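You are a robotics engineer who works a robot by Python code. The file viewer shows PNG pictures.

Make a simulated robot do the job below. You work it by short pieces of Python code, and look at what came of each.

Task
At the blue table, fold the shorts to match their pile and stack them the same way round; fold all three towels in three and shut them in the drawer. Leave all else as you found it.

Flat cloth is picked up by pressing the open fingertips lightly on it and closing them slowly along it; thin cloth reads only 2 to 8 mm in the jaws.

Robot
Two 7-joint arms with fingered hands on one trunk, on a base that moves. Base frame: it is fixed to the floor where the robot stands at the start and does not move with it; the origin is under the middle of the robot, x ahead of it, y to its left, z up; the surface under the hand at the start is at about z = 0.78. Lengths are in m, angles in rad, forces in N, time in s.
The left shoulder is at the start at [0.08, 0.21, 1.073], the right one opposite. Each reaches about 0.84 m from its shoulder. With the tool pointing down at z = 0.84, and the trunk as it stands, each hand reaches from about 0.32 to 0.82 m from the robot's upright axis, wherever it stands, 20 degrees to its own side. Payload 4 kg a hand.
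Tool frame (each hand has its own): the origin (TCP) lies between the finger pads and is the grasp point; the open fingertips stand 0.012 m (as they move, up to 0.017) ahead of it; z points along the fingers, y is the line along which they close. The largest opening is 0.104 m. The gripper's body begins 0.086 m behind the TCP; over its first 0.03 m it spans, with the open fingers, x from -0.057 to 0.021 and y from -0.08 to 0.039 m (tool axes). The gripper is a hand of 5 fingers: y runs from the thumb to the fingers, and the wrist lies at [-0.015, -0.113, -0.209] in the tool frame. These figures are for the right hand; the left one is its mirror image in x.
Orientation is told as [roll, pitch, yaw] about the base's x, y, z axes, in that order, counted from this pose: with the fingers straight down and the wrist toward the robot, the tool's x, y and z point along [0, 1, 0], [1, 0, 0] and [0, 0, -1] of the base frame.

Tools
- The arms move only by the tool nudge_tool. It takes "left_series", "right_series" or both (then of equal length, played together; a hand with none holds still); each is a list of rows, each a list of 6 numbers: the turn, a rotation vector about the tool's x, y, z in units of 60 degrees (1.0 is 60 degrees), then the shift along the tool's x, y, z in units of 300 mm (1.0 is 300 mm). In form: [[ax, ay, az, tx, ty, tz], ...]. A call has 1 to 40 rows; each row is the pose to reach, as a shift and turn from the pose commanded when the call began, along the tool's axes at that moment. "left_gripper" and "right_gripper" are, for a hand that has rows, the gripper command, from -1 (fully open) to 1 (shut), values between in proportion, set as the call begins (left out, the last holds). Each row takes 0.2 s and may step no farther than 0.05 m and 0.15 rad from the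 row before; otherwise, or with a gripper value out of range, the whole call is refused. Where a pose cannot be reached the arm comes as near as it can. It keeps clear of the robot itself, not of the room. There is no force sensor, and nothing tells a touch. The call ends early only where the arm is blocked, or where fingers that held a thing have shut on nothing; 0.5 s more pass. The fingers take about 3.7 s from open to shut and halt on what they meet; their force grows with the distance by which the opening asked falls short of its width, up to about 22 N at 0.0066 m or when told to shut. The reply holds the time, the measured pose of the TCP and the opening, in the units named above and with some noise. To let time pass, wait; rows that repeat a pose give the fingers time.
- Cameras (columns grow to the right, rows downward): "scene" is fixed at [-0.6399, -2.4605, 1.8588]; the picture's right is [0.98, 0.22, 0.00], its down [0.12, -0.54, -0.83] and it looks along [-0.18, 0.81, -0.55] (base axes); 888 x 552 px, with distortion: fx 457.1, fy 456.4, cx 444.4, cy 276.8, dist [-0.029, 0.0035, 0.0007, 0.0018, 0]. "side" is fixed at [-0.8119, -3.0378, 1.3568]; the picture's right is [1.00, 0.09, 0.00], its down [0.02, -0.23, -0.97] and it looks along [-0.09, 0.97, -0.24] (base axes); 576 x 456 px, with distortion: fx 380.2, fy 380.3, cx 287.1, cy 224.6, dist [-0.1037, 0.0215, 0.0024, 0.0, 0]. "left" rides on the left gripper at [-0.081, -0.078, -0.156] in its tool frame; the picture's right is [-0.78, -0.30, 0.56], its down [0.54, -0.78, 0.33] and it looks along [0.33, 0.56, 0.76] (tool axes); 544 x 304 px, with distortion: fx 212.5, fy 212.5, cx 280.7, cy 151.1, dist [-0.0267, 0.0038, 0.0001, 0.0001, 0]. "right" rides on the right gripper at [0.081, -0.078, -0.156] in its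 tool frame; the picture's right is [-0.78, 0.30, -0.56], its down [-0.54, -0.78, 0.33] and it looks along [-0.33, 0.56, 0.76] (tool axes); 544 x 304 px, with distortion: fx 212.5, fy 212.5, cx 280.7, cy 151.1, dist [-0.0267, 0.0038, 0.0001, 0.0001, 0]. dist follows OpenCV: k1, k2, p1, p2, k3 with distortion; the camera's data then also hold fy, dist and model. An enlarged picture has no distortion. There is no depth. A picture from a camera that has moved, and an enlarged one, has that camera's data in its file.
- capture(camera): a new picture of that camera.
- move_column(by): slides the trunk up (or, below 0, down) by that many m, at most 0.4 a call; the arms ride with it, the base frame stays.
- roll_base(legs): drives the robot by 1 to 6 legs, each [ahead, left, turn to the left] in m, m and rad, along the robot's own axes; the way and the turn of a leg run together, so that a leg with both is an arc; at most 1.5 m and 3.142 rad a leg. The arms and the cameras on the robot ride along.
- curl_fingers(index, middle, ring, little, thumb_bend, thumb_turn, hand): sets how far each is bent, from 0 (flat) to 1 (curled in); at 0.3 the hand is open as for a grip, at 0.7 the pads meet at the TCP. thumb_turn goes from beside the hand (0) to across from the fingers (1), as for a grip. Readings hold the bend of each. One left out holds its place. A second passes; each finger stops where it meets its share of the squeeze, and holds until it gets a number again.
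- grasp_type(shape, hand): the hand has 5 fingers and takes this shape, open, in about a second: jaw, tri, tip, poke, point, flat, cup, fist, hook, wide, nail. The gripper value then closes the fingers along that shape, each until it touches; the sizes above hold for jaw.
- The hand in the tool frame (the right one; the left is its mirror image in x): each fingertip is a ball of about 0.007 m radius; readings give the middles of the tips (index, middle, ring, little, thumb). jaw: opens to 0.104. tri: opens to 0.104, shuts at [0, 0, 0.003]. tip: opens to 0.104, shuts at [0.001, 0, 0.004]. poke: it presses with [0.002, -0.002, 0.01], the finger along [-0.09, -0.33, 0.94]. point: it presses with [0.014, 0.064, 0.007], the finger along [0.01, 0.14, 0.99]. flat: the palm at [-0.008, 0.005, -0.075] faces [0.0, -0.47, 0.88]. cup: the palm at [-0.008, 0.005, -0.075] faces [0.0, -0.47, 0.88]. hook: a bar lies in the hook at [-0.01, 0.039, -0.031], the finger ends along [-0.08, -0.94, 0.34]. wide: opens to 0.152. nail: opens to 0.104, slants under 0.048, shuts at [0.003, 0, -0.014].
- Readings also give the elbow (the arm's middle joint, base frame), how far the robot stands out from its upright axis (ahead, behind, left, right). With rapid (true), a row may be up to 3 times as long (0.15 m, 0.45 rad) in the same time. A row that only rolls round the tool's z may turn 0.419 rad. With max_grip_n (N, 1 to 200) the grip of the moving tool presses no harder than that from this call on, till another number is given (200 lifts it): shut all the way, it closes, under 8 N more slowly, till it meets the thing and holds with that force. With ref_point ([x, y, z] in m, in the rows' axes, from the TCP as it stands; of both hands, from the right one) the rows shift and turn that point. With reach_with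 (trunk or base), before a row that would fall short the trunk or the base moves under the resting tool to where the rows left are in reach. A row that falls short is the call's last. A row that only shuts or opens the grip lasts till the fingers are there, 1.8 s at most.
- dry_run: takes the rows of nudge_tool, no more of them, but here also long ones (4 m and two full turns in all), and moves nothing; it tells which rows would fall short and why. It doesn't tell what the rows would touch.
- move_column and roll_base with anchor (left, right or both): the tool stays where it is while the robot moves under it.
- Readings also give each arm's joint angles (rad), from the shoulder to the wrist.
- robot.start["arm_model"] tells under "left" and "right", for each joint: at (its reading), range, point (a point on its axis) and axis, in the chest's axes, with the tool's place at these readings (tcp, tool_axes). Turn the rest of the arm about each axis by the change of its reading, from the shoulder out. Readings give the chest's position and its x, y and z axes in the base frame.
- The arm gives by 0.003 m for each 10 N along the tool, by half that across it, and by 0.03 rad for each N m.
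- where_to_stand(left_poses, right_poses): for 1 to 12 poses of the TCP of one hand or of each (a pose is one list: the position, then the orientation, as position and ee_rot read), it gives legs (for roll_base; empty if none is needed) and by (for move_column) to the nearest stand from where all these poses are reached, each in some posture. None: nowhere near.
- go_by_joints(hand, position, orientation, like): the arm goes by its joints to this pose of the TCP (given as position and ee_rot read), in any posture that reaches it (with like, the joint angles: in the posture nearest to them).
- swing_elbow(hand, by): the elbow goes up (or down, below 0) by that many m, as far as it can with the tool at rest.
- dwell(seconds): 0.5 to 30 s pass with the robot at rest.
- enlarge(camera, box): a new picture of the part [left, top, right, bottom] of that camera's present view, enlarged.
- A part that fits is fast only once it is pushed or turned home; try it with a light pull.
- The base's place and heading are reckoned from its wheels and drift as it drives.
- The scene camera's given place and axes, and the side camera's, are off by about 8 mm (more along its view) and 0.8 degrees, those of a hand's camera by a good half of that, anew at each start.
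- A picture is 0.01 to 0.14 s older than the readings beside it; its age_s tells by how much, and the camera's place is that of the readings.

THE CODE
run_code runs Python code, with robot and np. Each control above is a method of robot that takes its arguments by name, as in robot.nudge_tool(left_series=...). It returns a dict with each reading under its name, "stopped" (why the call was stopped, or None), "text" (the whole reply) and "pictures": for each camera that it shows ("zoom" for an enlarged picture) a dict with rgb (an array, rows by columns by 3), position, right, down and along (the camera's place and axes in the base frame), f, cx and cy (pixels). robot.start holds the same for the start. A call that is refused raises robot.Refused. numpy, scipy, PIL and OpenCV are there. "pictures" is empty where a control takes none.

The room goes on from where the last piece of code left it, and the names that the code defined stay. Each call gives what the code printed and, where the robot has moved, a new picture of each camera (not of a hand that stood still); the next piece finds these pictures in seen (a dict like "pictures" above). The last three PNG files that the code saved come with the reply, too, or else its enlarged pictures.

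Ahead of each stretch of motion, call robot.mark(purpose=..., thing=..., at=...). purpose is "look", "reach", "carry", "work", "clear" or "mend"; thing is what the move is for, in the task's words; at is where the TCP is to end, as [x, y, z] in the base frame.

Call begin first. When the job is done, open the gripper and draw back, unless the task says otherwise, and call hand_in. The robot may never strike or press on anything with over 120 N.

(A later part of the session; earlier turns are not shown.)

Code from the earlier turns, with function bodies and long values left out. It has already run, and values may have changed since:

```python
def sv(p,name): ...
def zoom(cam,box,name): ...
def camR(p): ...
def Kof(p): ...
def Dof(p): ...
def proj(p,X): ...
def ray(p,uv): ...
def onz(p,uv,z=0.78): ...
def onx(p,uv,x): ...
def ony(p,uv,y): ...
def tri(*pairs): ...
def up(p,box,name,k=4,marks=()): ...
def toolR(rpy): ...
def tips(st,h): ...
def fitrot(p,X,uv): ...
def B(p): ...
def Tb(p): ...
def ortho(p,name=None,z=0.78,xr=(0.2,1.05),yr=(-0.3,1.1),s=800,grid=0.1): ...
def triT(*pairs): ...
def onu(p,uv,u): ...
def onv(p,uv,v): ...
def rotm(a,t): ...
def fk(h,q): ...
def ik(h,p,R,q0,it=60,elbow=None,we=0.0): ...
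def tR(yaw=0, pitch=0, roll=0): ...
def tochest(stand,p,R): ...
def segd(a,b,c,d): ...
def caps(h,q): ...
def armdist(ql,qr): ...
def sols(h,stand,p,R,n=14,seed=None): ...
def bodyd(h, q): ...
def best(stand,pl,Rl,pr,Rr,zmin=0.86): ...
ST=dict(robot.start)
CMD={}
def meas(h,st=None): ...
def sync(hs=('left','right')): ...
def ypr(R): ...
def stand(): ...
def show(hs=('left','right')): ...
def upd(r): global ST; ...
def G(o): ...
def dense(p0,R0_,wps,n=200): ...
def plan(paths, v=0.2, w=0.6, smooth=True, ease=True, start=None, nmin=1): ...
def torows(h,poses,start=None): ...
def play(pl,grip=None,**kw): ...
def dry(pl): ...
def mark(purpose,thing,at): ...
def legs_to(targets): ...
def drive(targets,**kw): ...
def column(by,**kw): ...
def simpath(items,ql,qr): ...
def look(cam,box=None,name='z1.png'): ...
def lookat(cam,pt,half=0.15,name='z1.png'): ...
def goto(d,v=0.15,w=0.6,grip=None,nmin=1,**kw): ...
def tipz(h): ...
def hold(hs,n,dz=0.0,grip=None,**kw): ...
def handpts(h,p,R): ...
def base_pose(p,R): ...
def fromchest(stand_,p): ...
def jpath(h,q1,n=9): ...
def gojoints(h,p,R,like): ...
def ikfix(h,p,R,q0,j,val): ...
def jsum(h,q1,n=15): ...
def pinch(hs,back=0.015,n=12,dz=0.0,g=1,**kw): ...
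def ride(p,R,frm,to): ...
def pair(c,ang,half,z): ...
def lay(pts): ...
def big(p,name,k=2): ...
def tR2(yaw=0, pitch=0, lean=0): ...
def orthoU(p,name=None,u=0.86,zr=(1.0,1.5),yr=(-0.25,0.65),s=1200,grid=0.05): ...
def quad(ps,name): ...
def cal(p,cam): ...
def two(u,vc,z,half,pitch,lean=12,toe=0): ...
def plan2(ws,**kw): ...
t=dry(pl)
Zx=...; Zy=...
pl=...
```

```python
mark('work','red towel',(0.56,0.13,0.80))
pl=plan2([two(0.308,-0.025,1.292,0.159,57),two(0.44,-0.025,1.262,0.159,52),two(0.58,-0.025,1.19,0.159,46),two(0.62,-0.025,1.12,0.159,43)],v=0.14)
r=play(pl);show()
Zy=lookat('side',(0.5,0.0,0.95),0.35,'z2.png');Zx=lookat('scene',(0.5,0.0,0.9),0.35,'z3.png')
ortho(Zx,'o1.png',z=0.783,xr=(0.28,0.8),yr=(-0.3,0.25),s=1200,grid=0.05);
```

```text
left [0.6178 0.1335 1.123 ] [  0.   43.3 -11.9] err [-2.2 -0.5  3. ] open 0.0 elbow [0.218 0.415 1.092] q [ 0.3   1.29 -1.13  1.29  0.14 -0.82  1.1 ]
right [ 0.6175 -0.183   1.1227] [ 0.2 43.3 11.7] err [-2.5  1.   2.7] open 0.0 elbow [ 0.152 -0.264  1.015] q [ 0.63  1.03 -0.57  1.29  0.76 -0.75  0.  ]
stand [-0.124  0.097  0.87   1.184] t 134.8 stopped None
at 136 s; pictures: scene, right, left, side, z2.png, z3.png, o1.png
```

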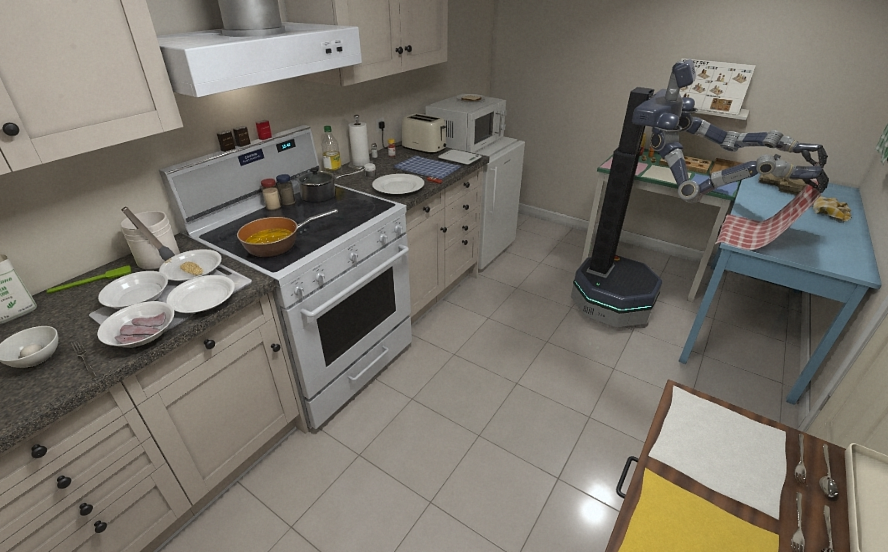

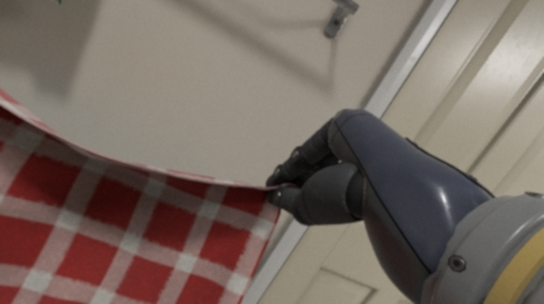

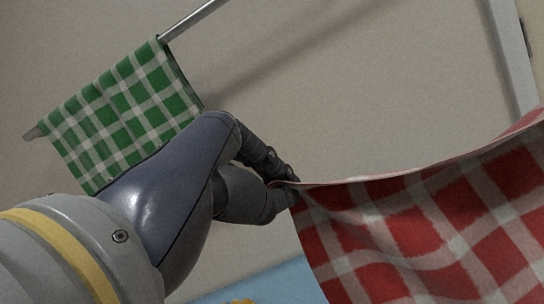

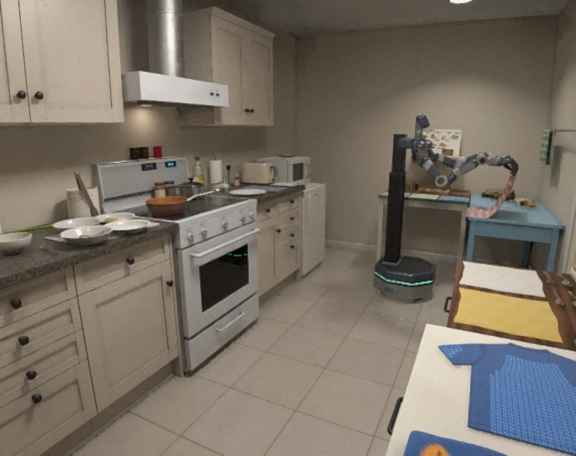

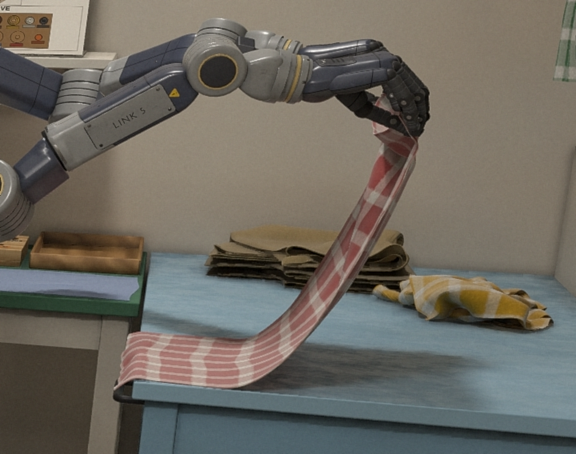

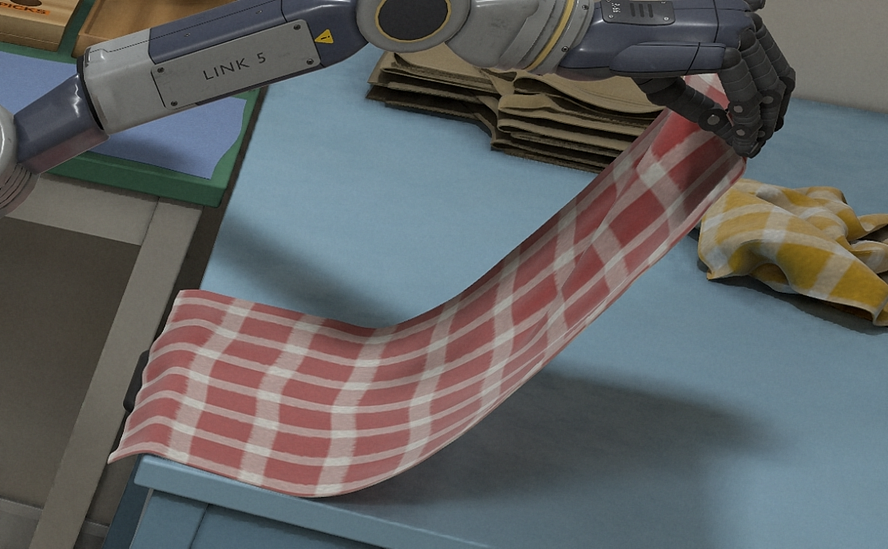

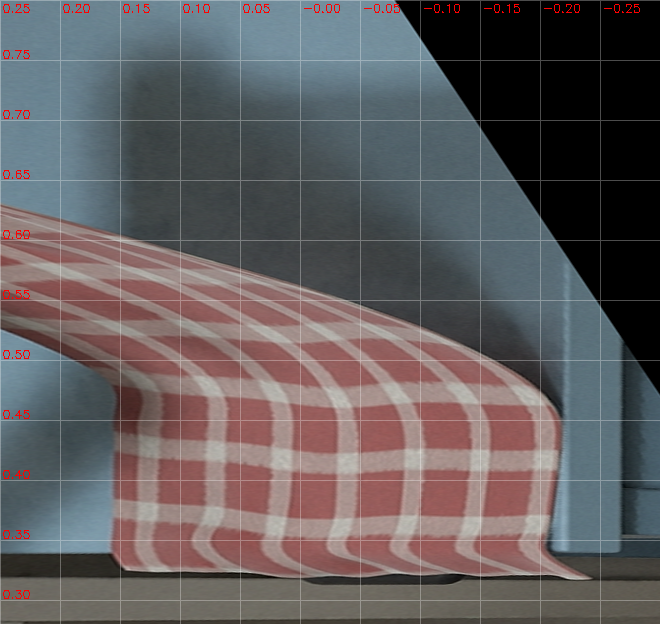

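```python
pl=plan2([two(0.695,-0.022,1.115,0.161,42),two(0.725,-0.022,1.04,0.161,38)],v=0.1)
t=dry(pl);print(t[:200])
if t.startswith('every'):
    r=play(pl);show()
    Zx=lookat('scene',(0.53,0.0,0.86),0.33,'z3.png')
    ortho(Zx,'o1.png',z=0.783,xr=(0.28,0.8),yr=(-0.3,0.25),s=1200,grid=0.05);
```

```text
every row is in reach
left fingertips at the last pose, as now bent (base frame): [[0.725, -0.145, 1.042], [0.73, -0.132, 1.038], [0.736, -0.112, 1.037], [0.74, -0.094, 1.046], [0.72, -0.136, 1.036]]

left [0.7233 0.1384 1.0428] [ -0.2  38.4 -11.9] err [-1.7 -0.6  2.8] open 0.0 elbow [0.241 0.342 1.111] q [ 0.04  1.35 -1.11  0.55  0.31 -0.38  0.95]
right [ 0.723  -0.1832  1.0426] [-0.2 38.2 12. ] err [-2.  -0.2  2.6] open 0.0 elbow [ 0.212 -0.219  1.068] q [ 0.38  1.23 -0.51  0.56  1.08 -0.48 -0.44]
stand [-0.124  0.097  0.87   1.184] t 141.9 stopped None
at 143 s; pictures: scene, right, left, side, z3.png, o1.png
```

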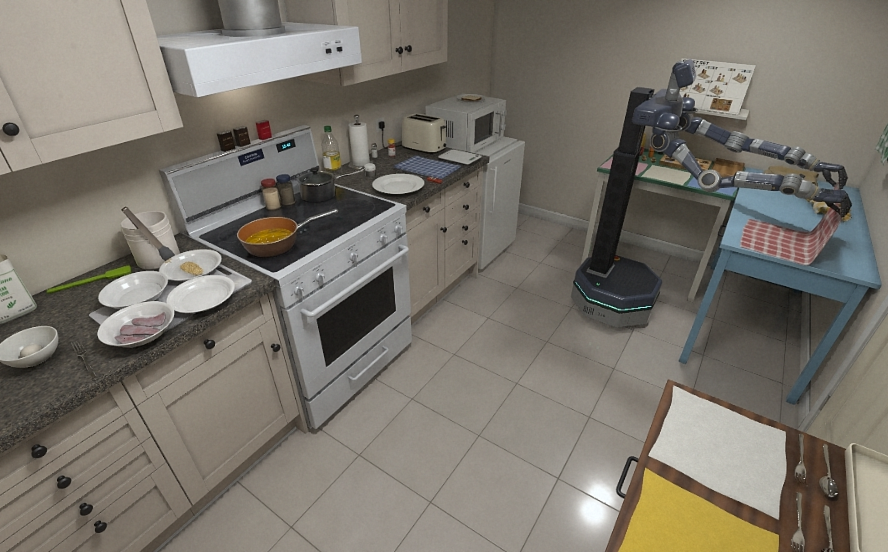

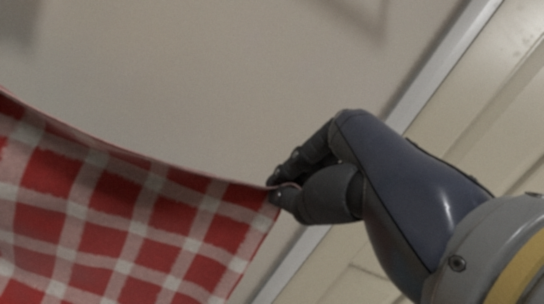

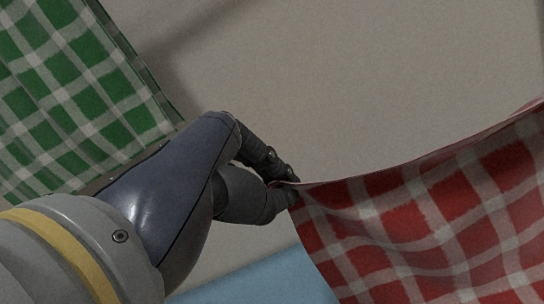

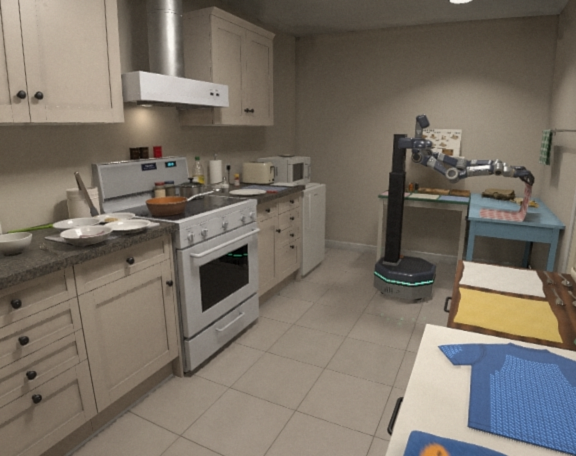

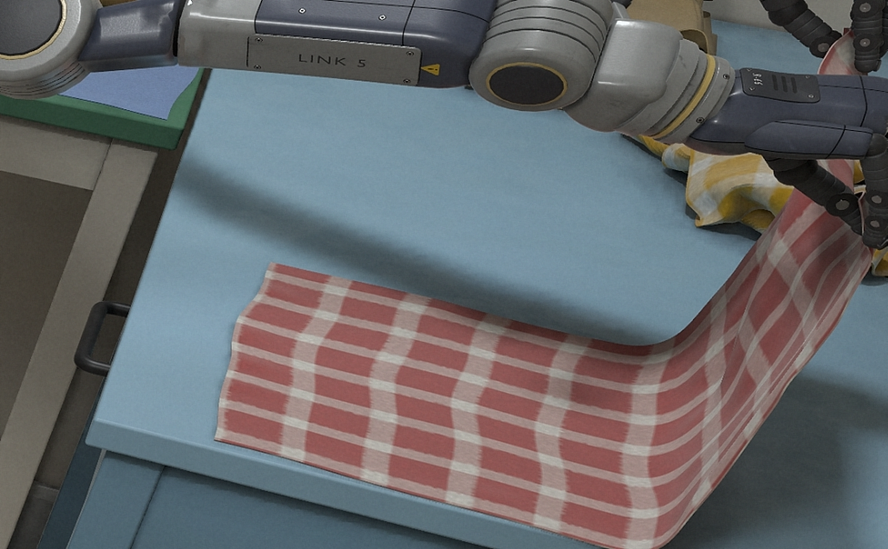

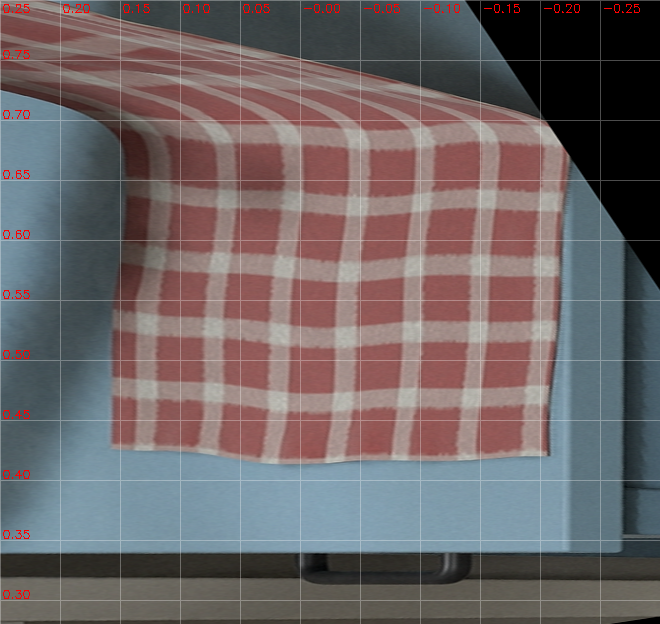

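```python
r=drive([(0.08,0.03,0.8)],anchor='both');show()
pl=plan2([two(0.785,-0.022,0.965,0.161,34),two(0.775,-0.022,0.935,0.161,33),two(0.70,-0.022,0.865,0.161,32),two(0.633,-0.022,0.812,0.161,32)],v=0.12)
t=dry(pl);print(t[:200])
if t.startswith('every') and not r.get('stopped'):
    r=play(pl);show()
    Zx=lookat('scene',(0.6,0.0,0.82),0.33,'z3.png')
    ortho(look('right',name=None),'o2.png',z=0.785,xr=(0.35,0.9),yr=(-0.3,0.25),s=1200,grid=0.05)
    ortho(look('left',name=None),'o3.png',z=0.785,xr=(0.35,0.9),yr=(-0.3,0.25),s=1200,grid=0.05)
```

```text
left [0.7173 0.1403 1.0424] [  0.1  38.2 -12.3] err [0. 0. 0.] open 0.0 elbow [0.329 0.415 1.014] q [ 0.68  0.99 -1.24  1.74  0.14 -0.89  1.  ]
right [ 0.7178 -0.1796  1.0436] [ 0.  38.2 12. ] err [0. 0. 0.] open 0.0 elbow [ 0.282 -0.288  0.933] q [ 0.66  0.64 -0.63  1.75  0.45 -0.91  0.18]
stand [0.073 0.031 0.7   1.183] t 150.4 stopped None
every row is in reach
left fingertips at the last pose, as now bent (base frame): [[0.641, -0.112, 0.811], [0.647, -0.099, 0.807], [0.653, -0.079, 0.806], [0.657, -0.062, 0.815], [0.637, -0.103, 0.806
left [0.6334 0.1393 0.812 ] [ -0.1  31.9 -12. ] err [ 0.4  0.3 -0. ] open 0.0 elbow [0.167 0.344 0.902] q [ 1.2   0.34 -1.7   1.63 -0.35 -0.47  0.92]
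right [ 0.6342 -0.1832  0.8113] [-0.1 32.2 12.1] err [ 1.2 -0.2 -0.7] open 0.0 elbow [ 0.138 -0.176  0.884] q [ 0.96  0.01 -0.72  1.63  0.76 -0.57 -0.62]
stand [0.073 0.031 0.7   1.184] t 154.7 stopped None
at 156 s; pictures: scene, right, left, side, z3.png, o2.png, o3.png
```

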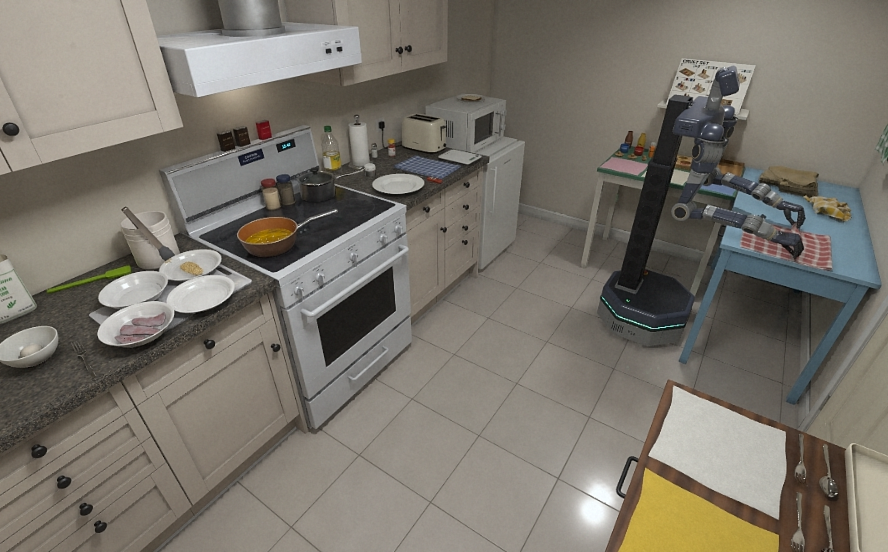

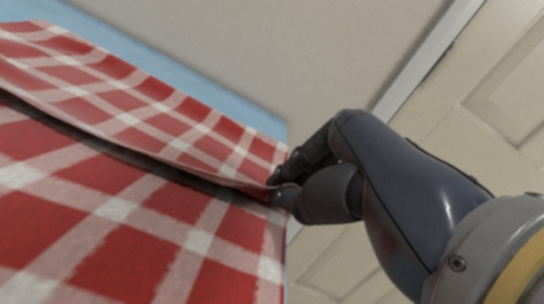

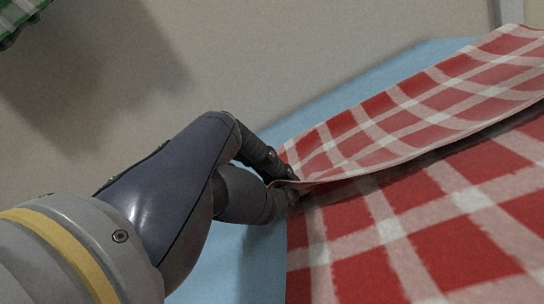

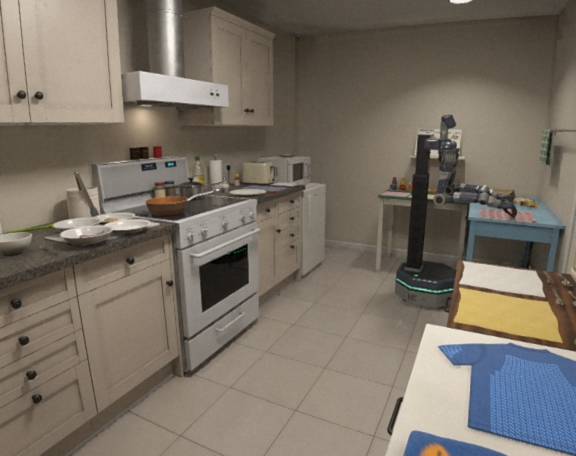

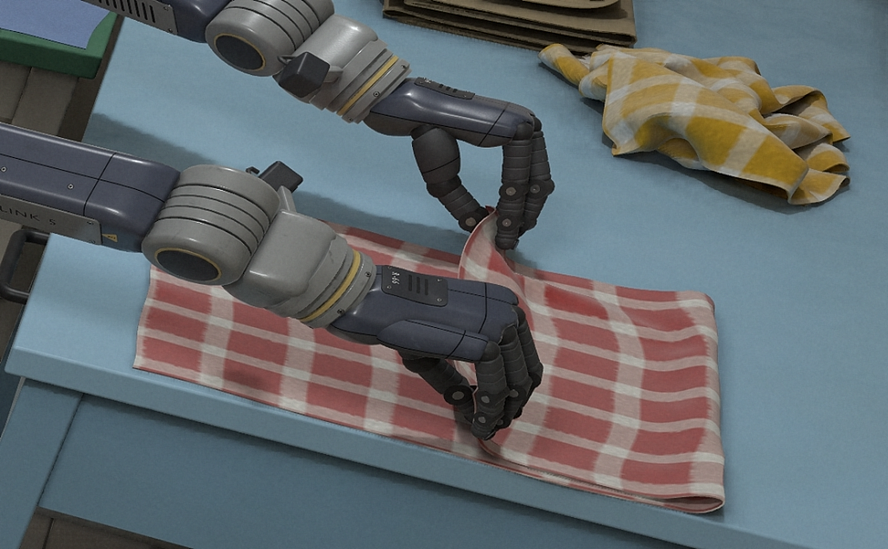

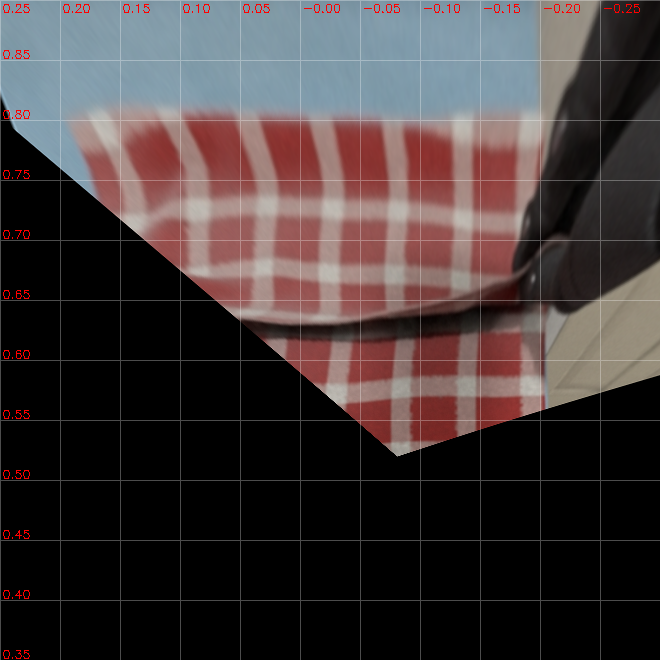

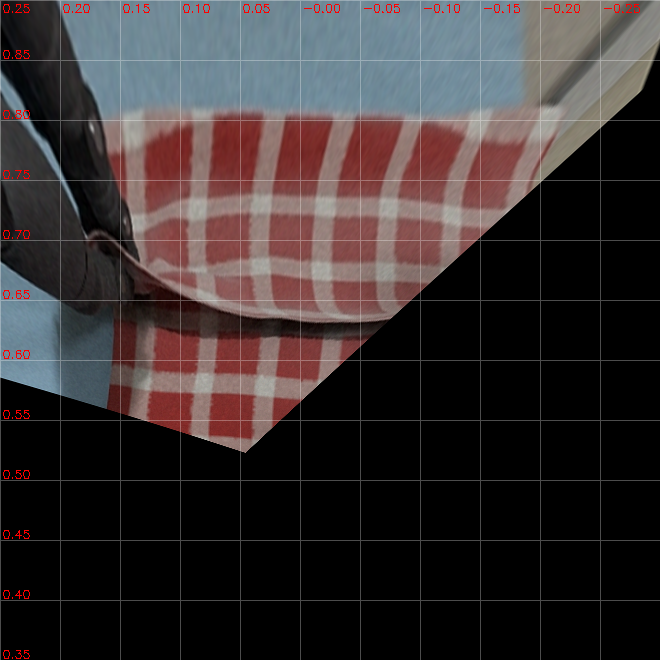

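```python
print([Tb(onz(Zx,q,z)).round(3) for q,z in [((724,500),0.788),((714,297),0.788),((133,366),0.783),((460,275),0.793)]])
mark('clear','red towel',(0.44,0.14,0.84))
def rel(hs,steps,n):
    return {h:[(CMD[h][0]+np.array(steps)*(i+1)/n,CMD[h][1]) for i in range(n)] for h in hs}
def chain(pl,paths,**kw):
    p2=plan(paths,start={h:pl[h][-1] for h in pl},**kw);return {h:pl[h]+p2[h] for h in pl}
def d2(ws): return {'left':[w[0] for w in ws],'right':[w[1] for w in ws]}
pl=rel(['left','right'],(-0.008,0,0.004),4)
pl=chain(pl,d2([two(0.585,-0.022,0.828,0.161,26,9),two(0.53,-0.021,0.855,0.158,12,4,4),two(0.44,-0.019,0.84,0.155,0,0,8)]),v=0.14)
t=dry(pl);print(t[:300])
if t.startswith('every'):
    r=play(pl,grip={'left':G(0.045),'right':G(0.045)});show()
    Zx=lookat('scene',(0.6,0.0,0.82),0.33,'z3.png')
    ortho(look('right',name=None),'o2.png',z=0.783,xr=(0.3,0.85),yr=(-0.3,0.25),s=1200,grid=0.05)
    ortho(look('left',name=None),'o3.png',z=0.783,xr=(0.3,0.85),yr=(-0.3,0.25),s=1200,grid=0.05)
```

```text
[array([ 0.783, -0.197,  0.788]), array([0.786, 0.161, 0.788]), array([ 0.42 , -0.205,  0.783]), array([0.618, 0.081, 0.793])]
every row is in reach
left fingertips at the last pose, as now bent (base frame): [[0.46, -0.043, 0.836], [0.464, -0.03, 0.835], [0.473, -0.011, 0.84], [0.483, 0.001, 0.852], [0.454, -0.033, 0.837]]
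right fingertips at the last pose, as now bent (base frame): [[0.353, -0.319, 0.834], [0.347, -0.336,
left [0.4405 0.1356 0.8404] [-7.9 -0.1 -0.2] err [ 0.5 -0.4  0.4] open 0.0452 elbow [0.172 0.388 0.922] q [ 1.29  0.48 -1.99  2.2   0.04 -1.47  0.72]
right [ 0.441  -0.1745  0.8394] [ 8.1 -0.   0.1] err [ 1.  -0.5 -0.6] open 0.0452 elbow [ 0.089 -0.103  0.9  ] q [ 0.98 -0.29 -0.69  2.26  0.11 -1.45 -0.48]
stand [0.073 0.031 0.7   1.184] t 160.3 stopped None
at 160 s; pictures: scene, right, left, side, z3.png, o2.png, o3.png
```

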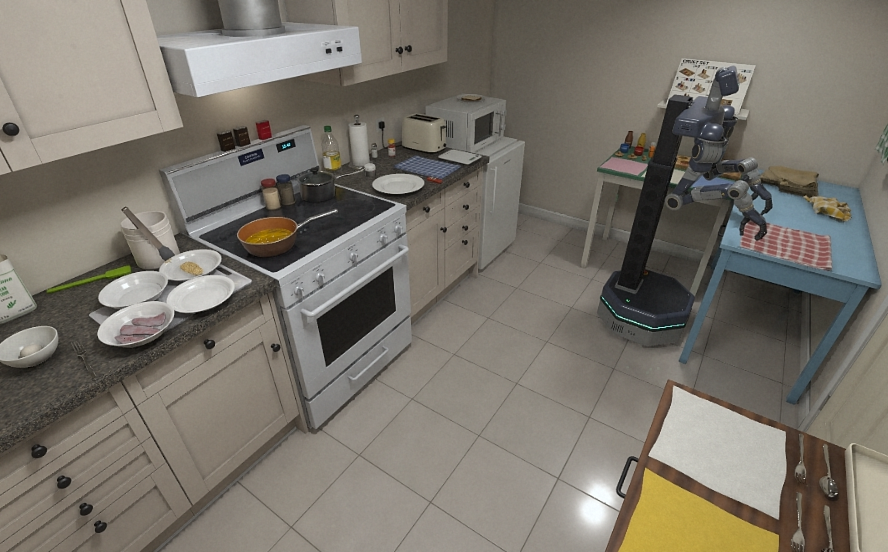

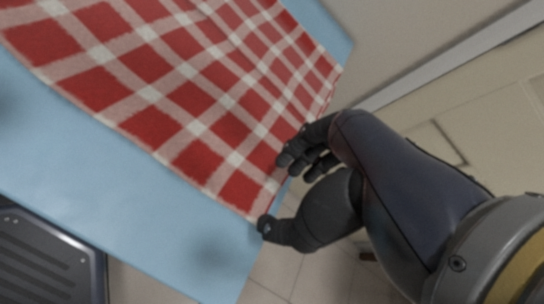

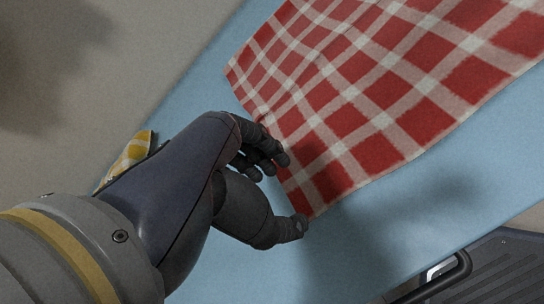

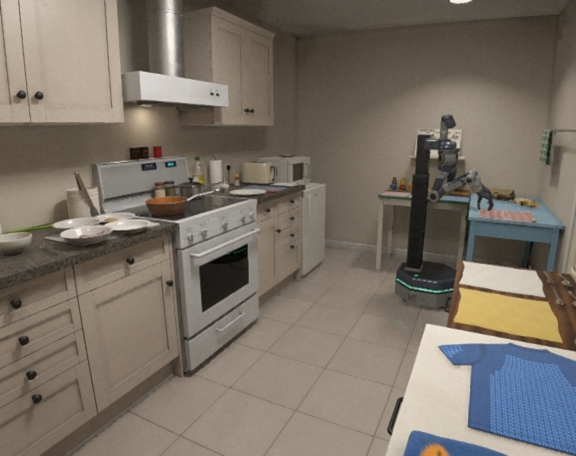

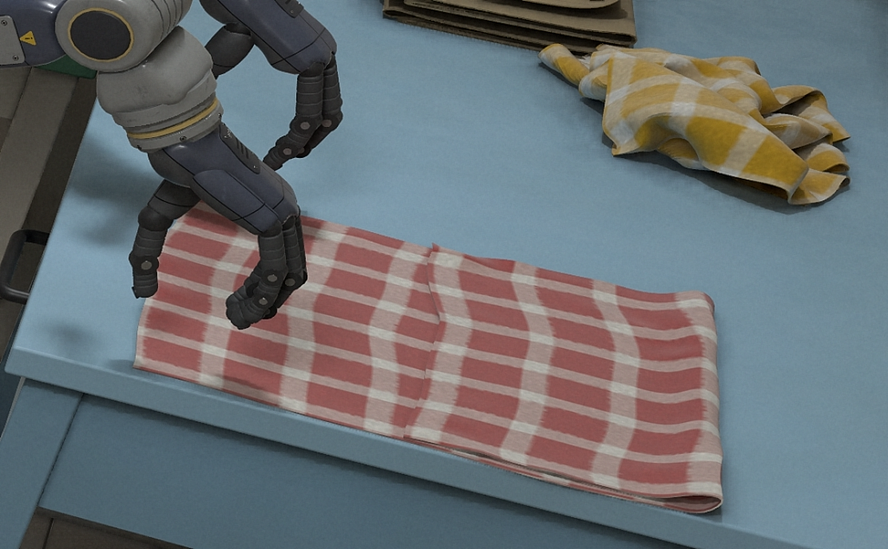

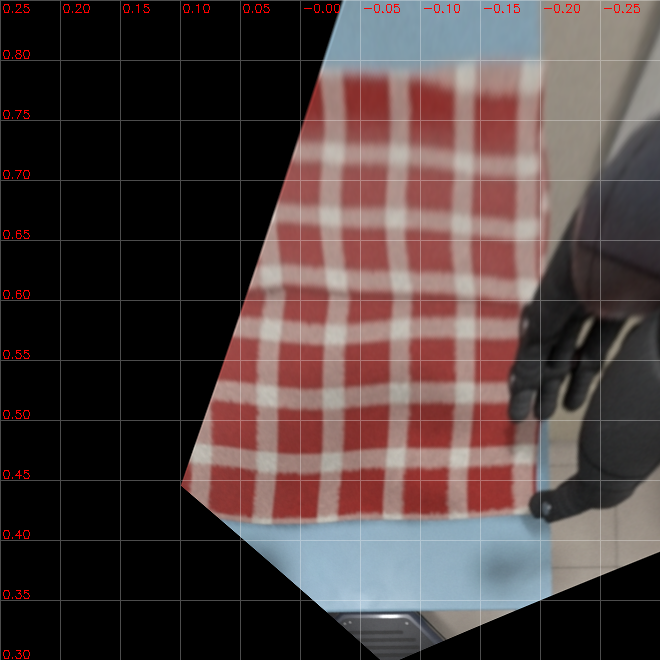

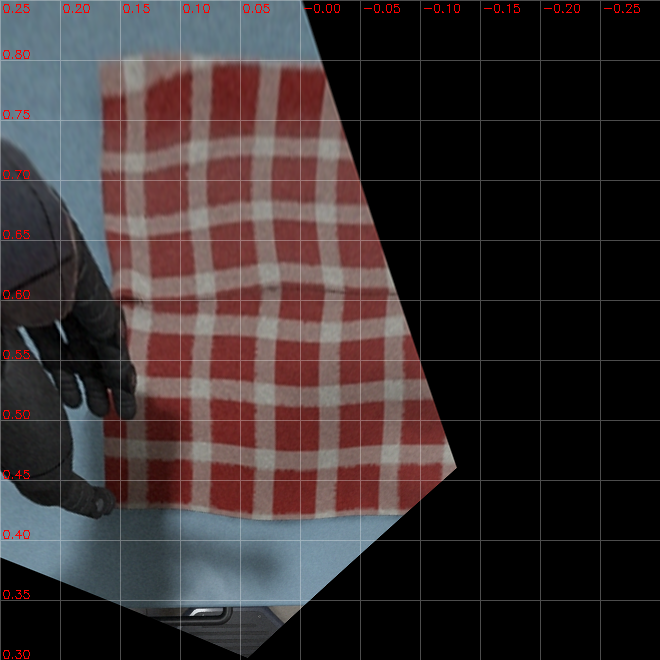

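```python
def twoB(ul,ur,vl,vr,z,pitch,toe=8,lean=0):
    return ((ul,vl,z),tR(-toe,pitch,-lean)),((ur,vr,z),tR(toe,pitch,lean))
def bfold(uB,vl,vr,uE,du=0.0):
    # uB: TCP u after pinch, uE: TCP u at the end
    m=(uB+uE)/2;h=(uE-uB)/2
    return [twoB(uB+0.012+du,uB+0.012,vl,vr,0.815,0),twoB(m-0.03+du,m-0.03,vl,vr,0.79+0.8*h,0),twoB(m+0.03+du/2,m+0.03,vl,vr,0.79+0.8*h,-2),twoB(uE-0.03,uE-0.03,vl,vr,0.832,-8),twoB(uE,uE,vl,vr,0.806,-12)]
pl=plan2([twoB(0.437,0.433,0.14,-0.174,0.791,0)]+bfold(0.458,0.138,-0.172,0.742,0.004)+[twoB(0.785,0.785,0.138,-0.172,0.808,-6)],v=0.2)
print(dry(pl)[:600])
```

```text
every row is in reach
left fingertips at the last pose, as now bent (base frame): [[0.805, -0.179, 0.801], [0.813, -0.165, 0.801], [0.821, -0.151, 0.805], [0.832, -0.139, 0.816], [0.755, -0.144, 0.808]]
right fingertips at the last pose, as now bent (base frame): [[0.698, -0.45, 0.8], [0.693, -0.466, 0.8], [0.691, -0.482, 0.804], [0.69, -0.498, 0.816], [0.639, -0.442, 0.807]]
at 160 s; pictures: scene, side
```

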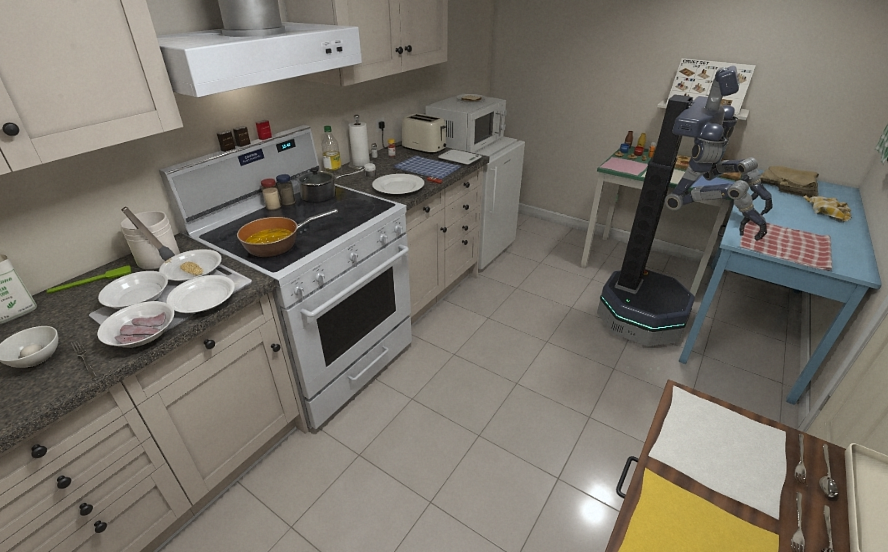

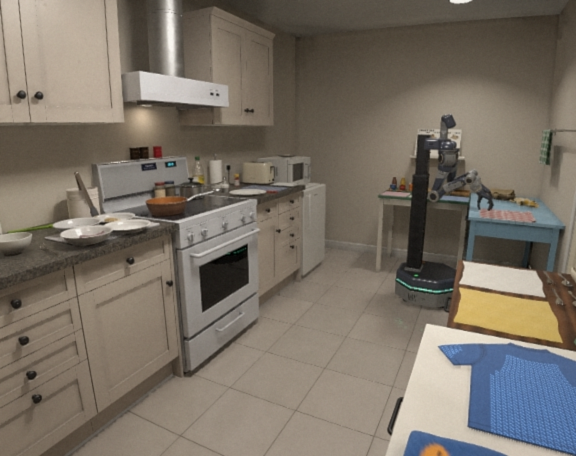

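```python
mark('reach','red towel',(0.437,0.14,0.791))
pl=plan2([twoB(0.438,0.434,0.14,-0.174,0.812,1.5),twoB(0.438,0.434,0.14,-0.174,0.7905,1.5)],v=0.07)
r=play(pl);show();print(tipz('left'),tipz('right'))
mark('work','red towel',(0.742,0.138,0.806))
r=pinch(['left','right'],-0.02,10);show();print(ST['left_fingertips'],ST['right_fingertips'])
a=lookat('left',CMD['left'][0],0.07,None);b=lookat('right',CMD['right'][0],0.07,None);quad([a,b],'q.png')
Zx=lookat('scene',(0.55,0.0,0.82),0.25,'z3.png')
```

```text
left [0.4383 0.1397 0.7925] [-7.9  1.3 -0.2] err [ 0.3 -0.3  2. ] open 0.0454 elbow [0.16  0.417 0.939] q [ 1.41  0.58 -2.22  2.1  -0.04 -1.25  0.87]
right [ 0.4353 -0.1743  0.7928] [ 8.   1.7 -0.1] err [ 1.3 -0.3  2.3] open 0.0454 elbow [ 0.063 -0.068  0.92 ] q [ 0.96 -0.44 -0.55  2.16  0.17 -1.22 -0.65]
stand [0.073 0.031 0.7   1.184] t 161.8 stopped None
[0.7824 0.7817 0.7858 0.7977 0.7816] [0.7826 0.7827 0.7869 0.7993 0.7819]
left [0.4576 0.1364 0.7938] [-8.   1.5 -0.2] err [-0.3 -0.8  3.3] open 0.0 elbow [0.168 0.404 0.93 ] q [ 1.35  0.53 -2.11  2.06 -0.01 -1.26  0.8 ]
right [ 0.454  -0.1717  0.7917] [ 8.1  1.5 -0.1] err [ 0.2 -0.5  1.2] open 0.0025 elbow [ 0.076 -0.086  0.909] q [ 0.96 -0.36 -0.62  2.11  0.14 -1.23 -0.56]
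stand [0.073 0.031 0.7   1.184] t 164.3 stopped None
[[-0.0036, 0.004, 0.0031], [0.0131, 0.0008, 0.0038], [0.0265, -0.0001, 0.0009], [0.0416, 0.0013, -0.0119], [0.0017, -0.01, 0.0031]] [[0.0079, -0.0034, 0.0023], [-0.0109, -0.0032, 0.0028], [-0.0263, -0.0004, -0.0003], [-0.0435, 0.0012, -0.0127], [0.0005, -0.0174, 0.0027]]
tile 544 307
at 165 s; pictures: scene, right, left, side, q.png, z3.png
```

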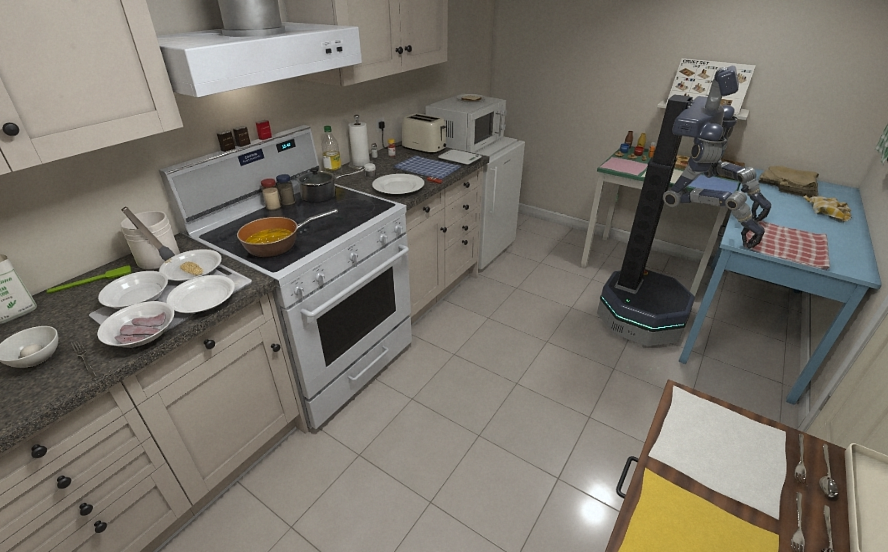

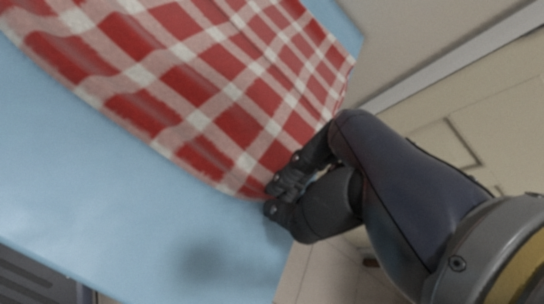

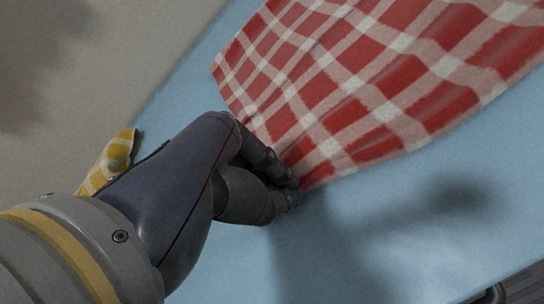

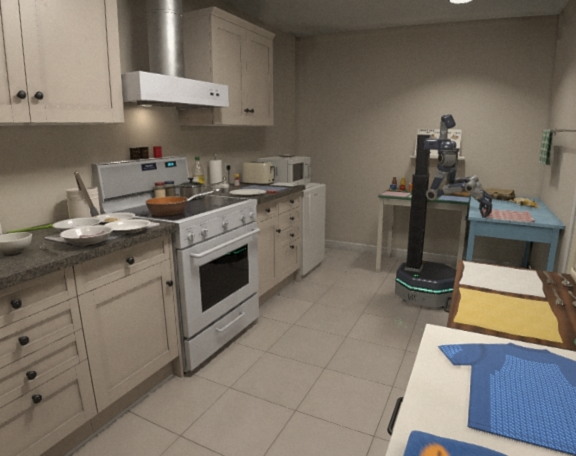

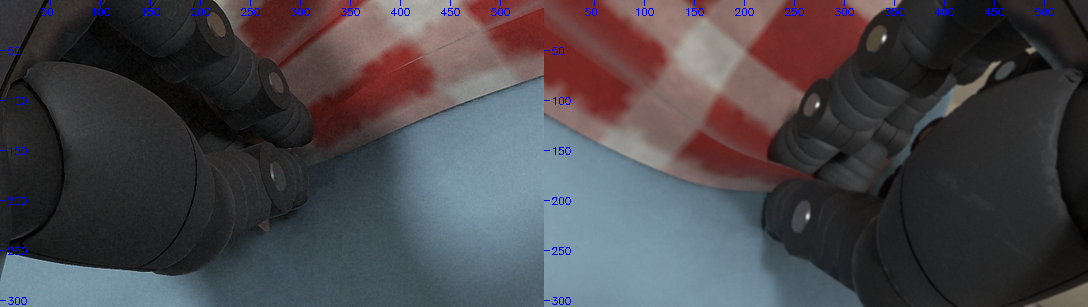

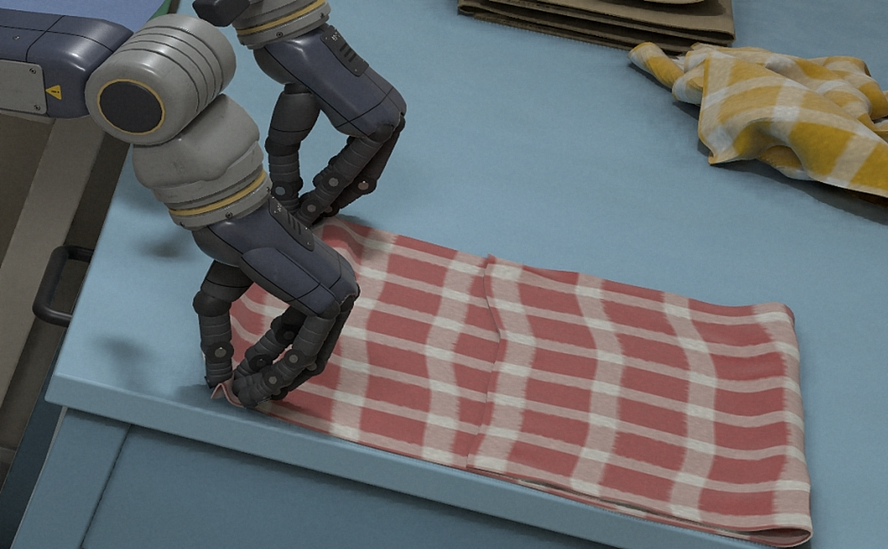

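```python
print([Tb(onz(Zx,q,z)).round(3) for q,z in [((812,532),0.788),((792,310),0.788),((468,466),0.784),((489,258),0.785),((499,335),0.785)]])
ws=bfold(0.452,0.137,-0.172,0.732,0.004)
pl=plan2(ws[:3],v=0.12)
r=play(pl);show()
Zx=lookat('scene',(0.62,0.0,0.85),0.25,'z3.png');Zy=lookat('side',(0.62,0.0,0.87),0.25,'z2.png')
```

```text
[array([ 0.774, -0.191,  0.788]), array([0.77 , 0.167, 0.788]), array([ 0.587, -0.21 ,  0.784]), array([0.586, 0.147, 0.785]), array([0.597, 0.012, 0.785])]
left [0.6257 0.1367 0.9015] [-8.  -2.2 -0.1] err [ 1.7 -0.3 -0.5] open 0.0 elbow [0.339 0.367 0.984] q [ 0.49  0.88 -1.08  1.63  0.48 -1.48  0.58]
right [ 0.6231 -0.1725  0.9018] [ 8.1 -1.7 -0.1] err [ 1.1 -0.5 -0.2] open 0.0 elbow [ 0.289 -0.292  0.939] q [ 0.64  0.67 -0.78  1.7   0.43 -1.53  0.16]
stand [0.073 0.031 0.7   1.183] t 168.4 stopped None
at 169 s; pictures: scene, right, left, side, z3.png, z2.png
```

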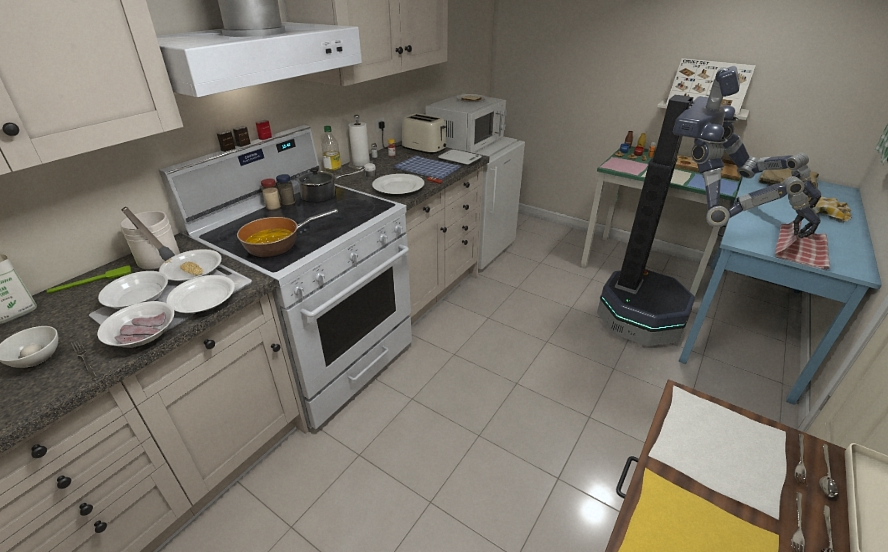

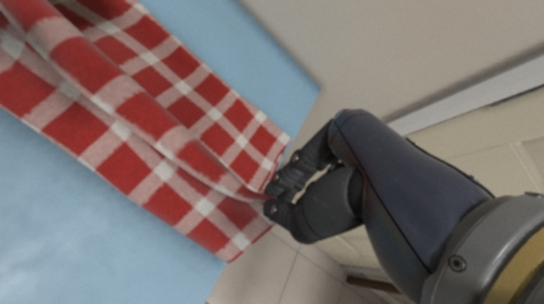

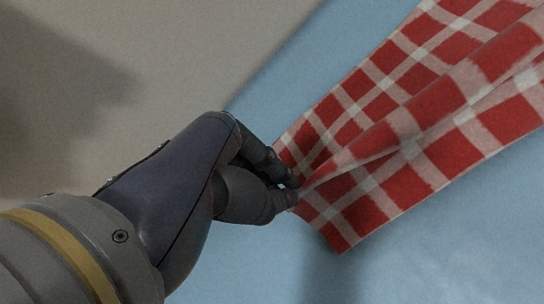

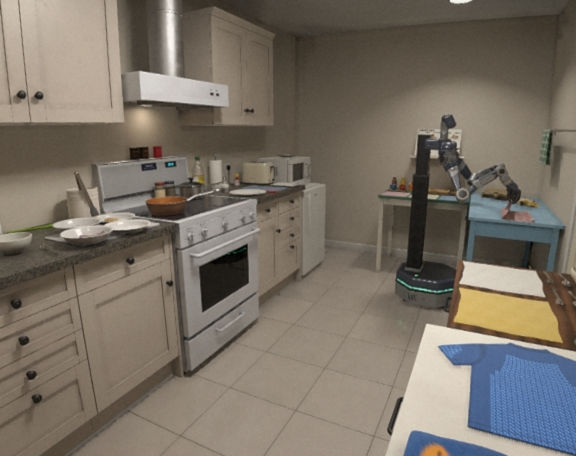

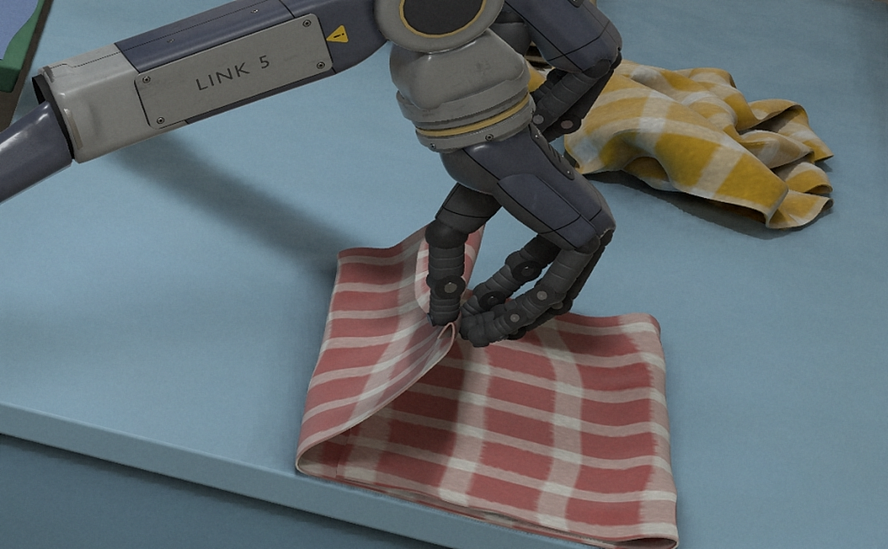

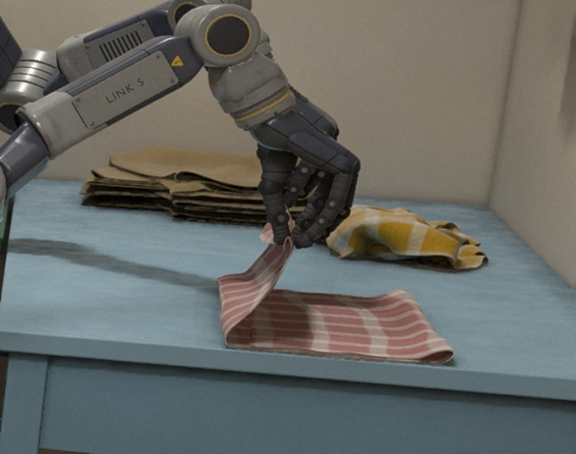

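```python
pl=plan2([twoB(0.70,0.70,0.14,-0.173,0.84,-8),twoB(0.742,0.742,0.14,-0.173,0.806,-13)],v=0.1)
r=play(pl);show()
Zx=lookat('scene',(0.68,0.0,0.82),0.2,'z1.png')
print([Tb(onz(Zx,q,z)).round(3) for q,z in []])
```

```text
left [0.7429 0.1398 0.8051] [ -7.9 -13.   -0.1] err [ 0.9 -0.2 -0.9] open 0.0 elbow [0.407 0.293 1.034] q [ 0.12  1.09 -0.94  0.67  0.69 -1.13  0.29]
right [ 0.7438 -0.1737  0.8054] [  7.9 -12.8   0.1] err [ 1.8 -0.7 -0.6] open 0.0 elbow [ 0.386 -0.259  1.007] q [ 0.3   0.99 -0.7   0.76  0.56 -1.19  0.04]
stand [0.073 0.031 0.7   1.183] t 171.2 stopped None
[]
at 171 s; pictures: scene, right, left, side, z1.png
```

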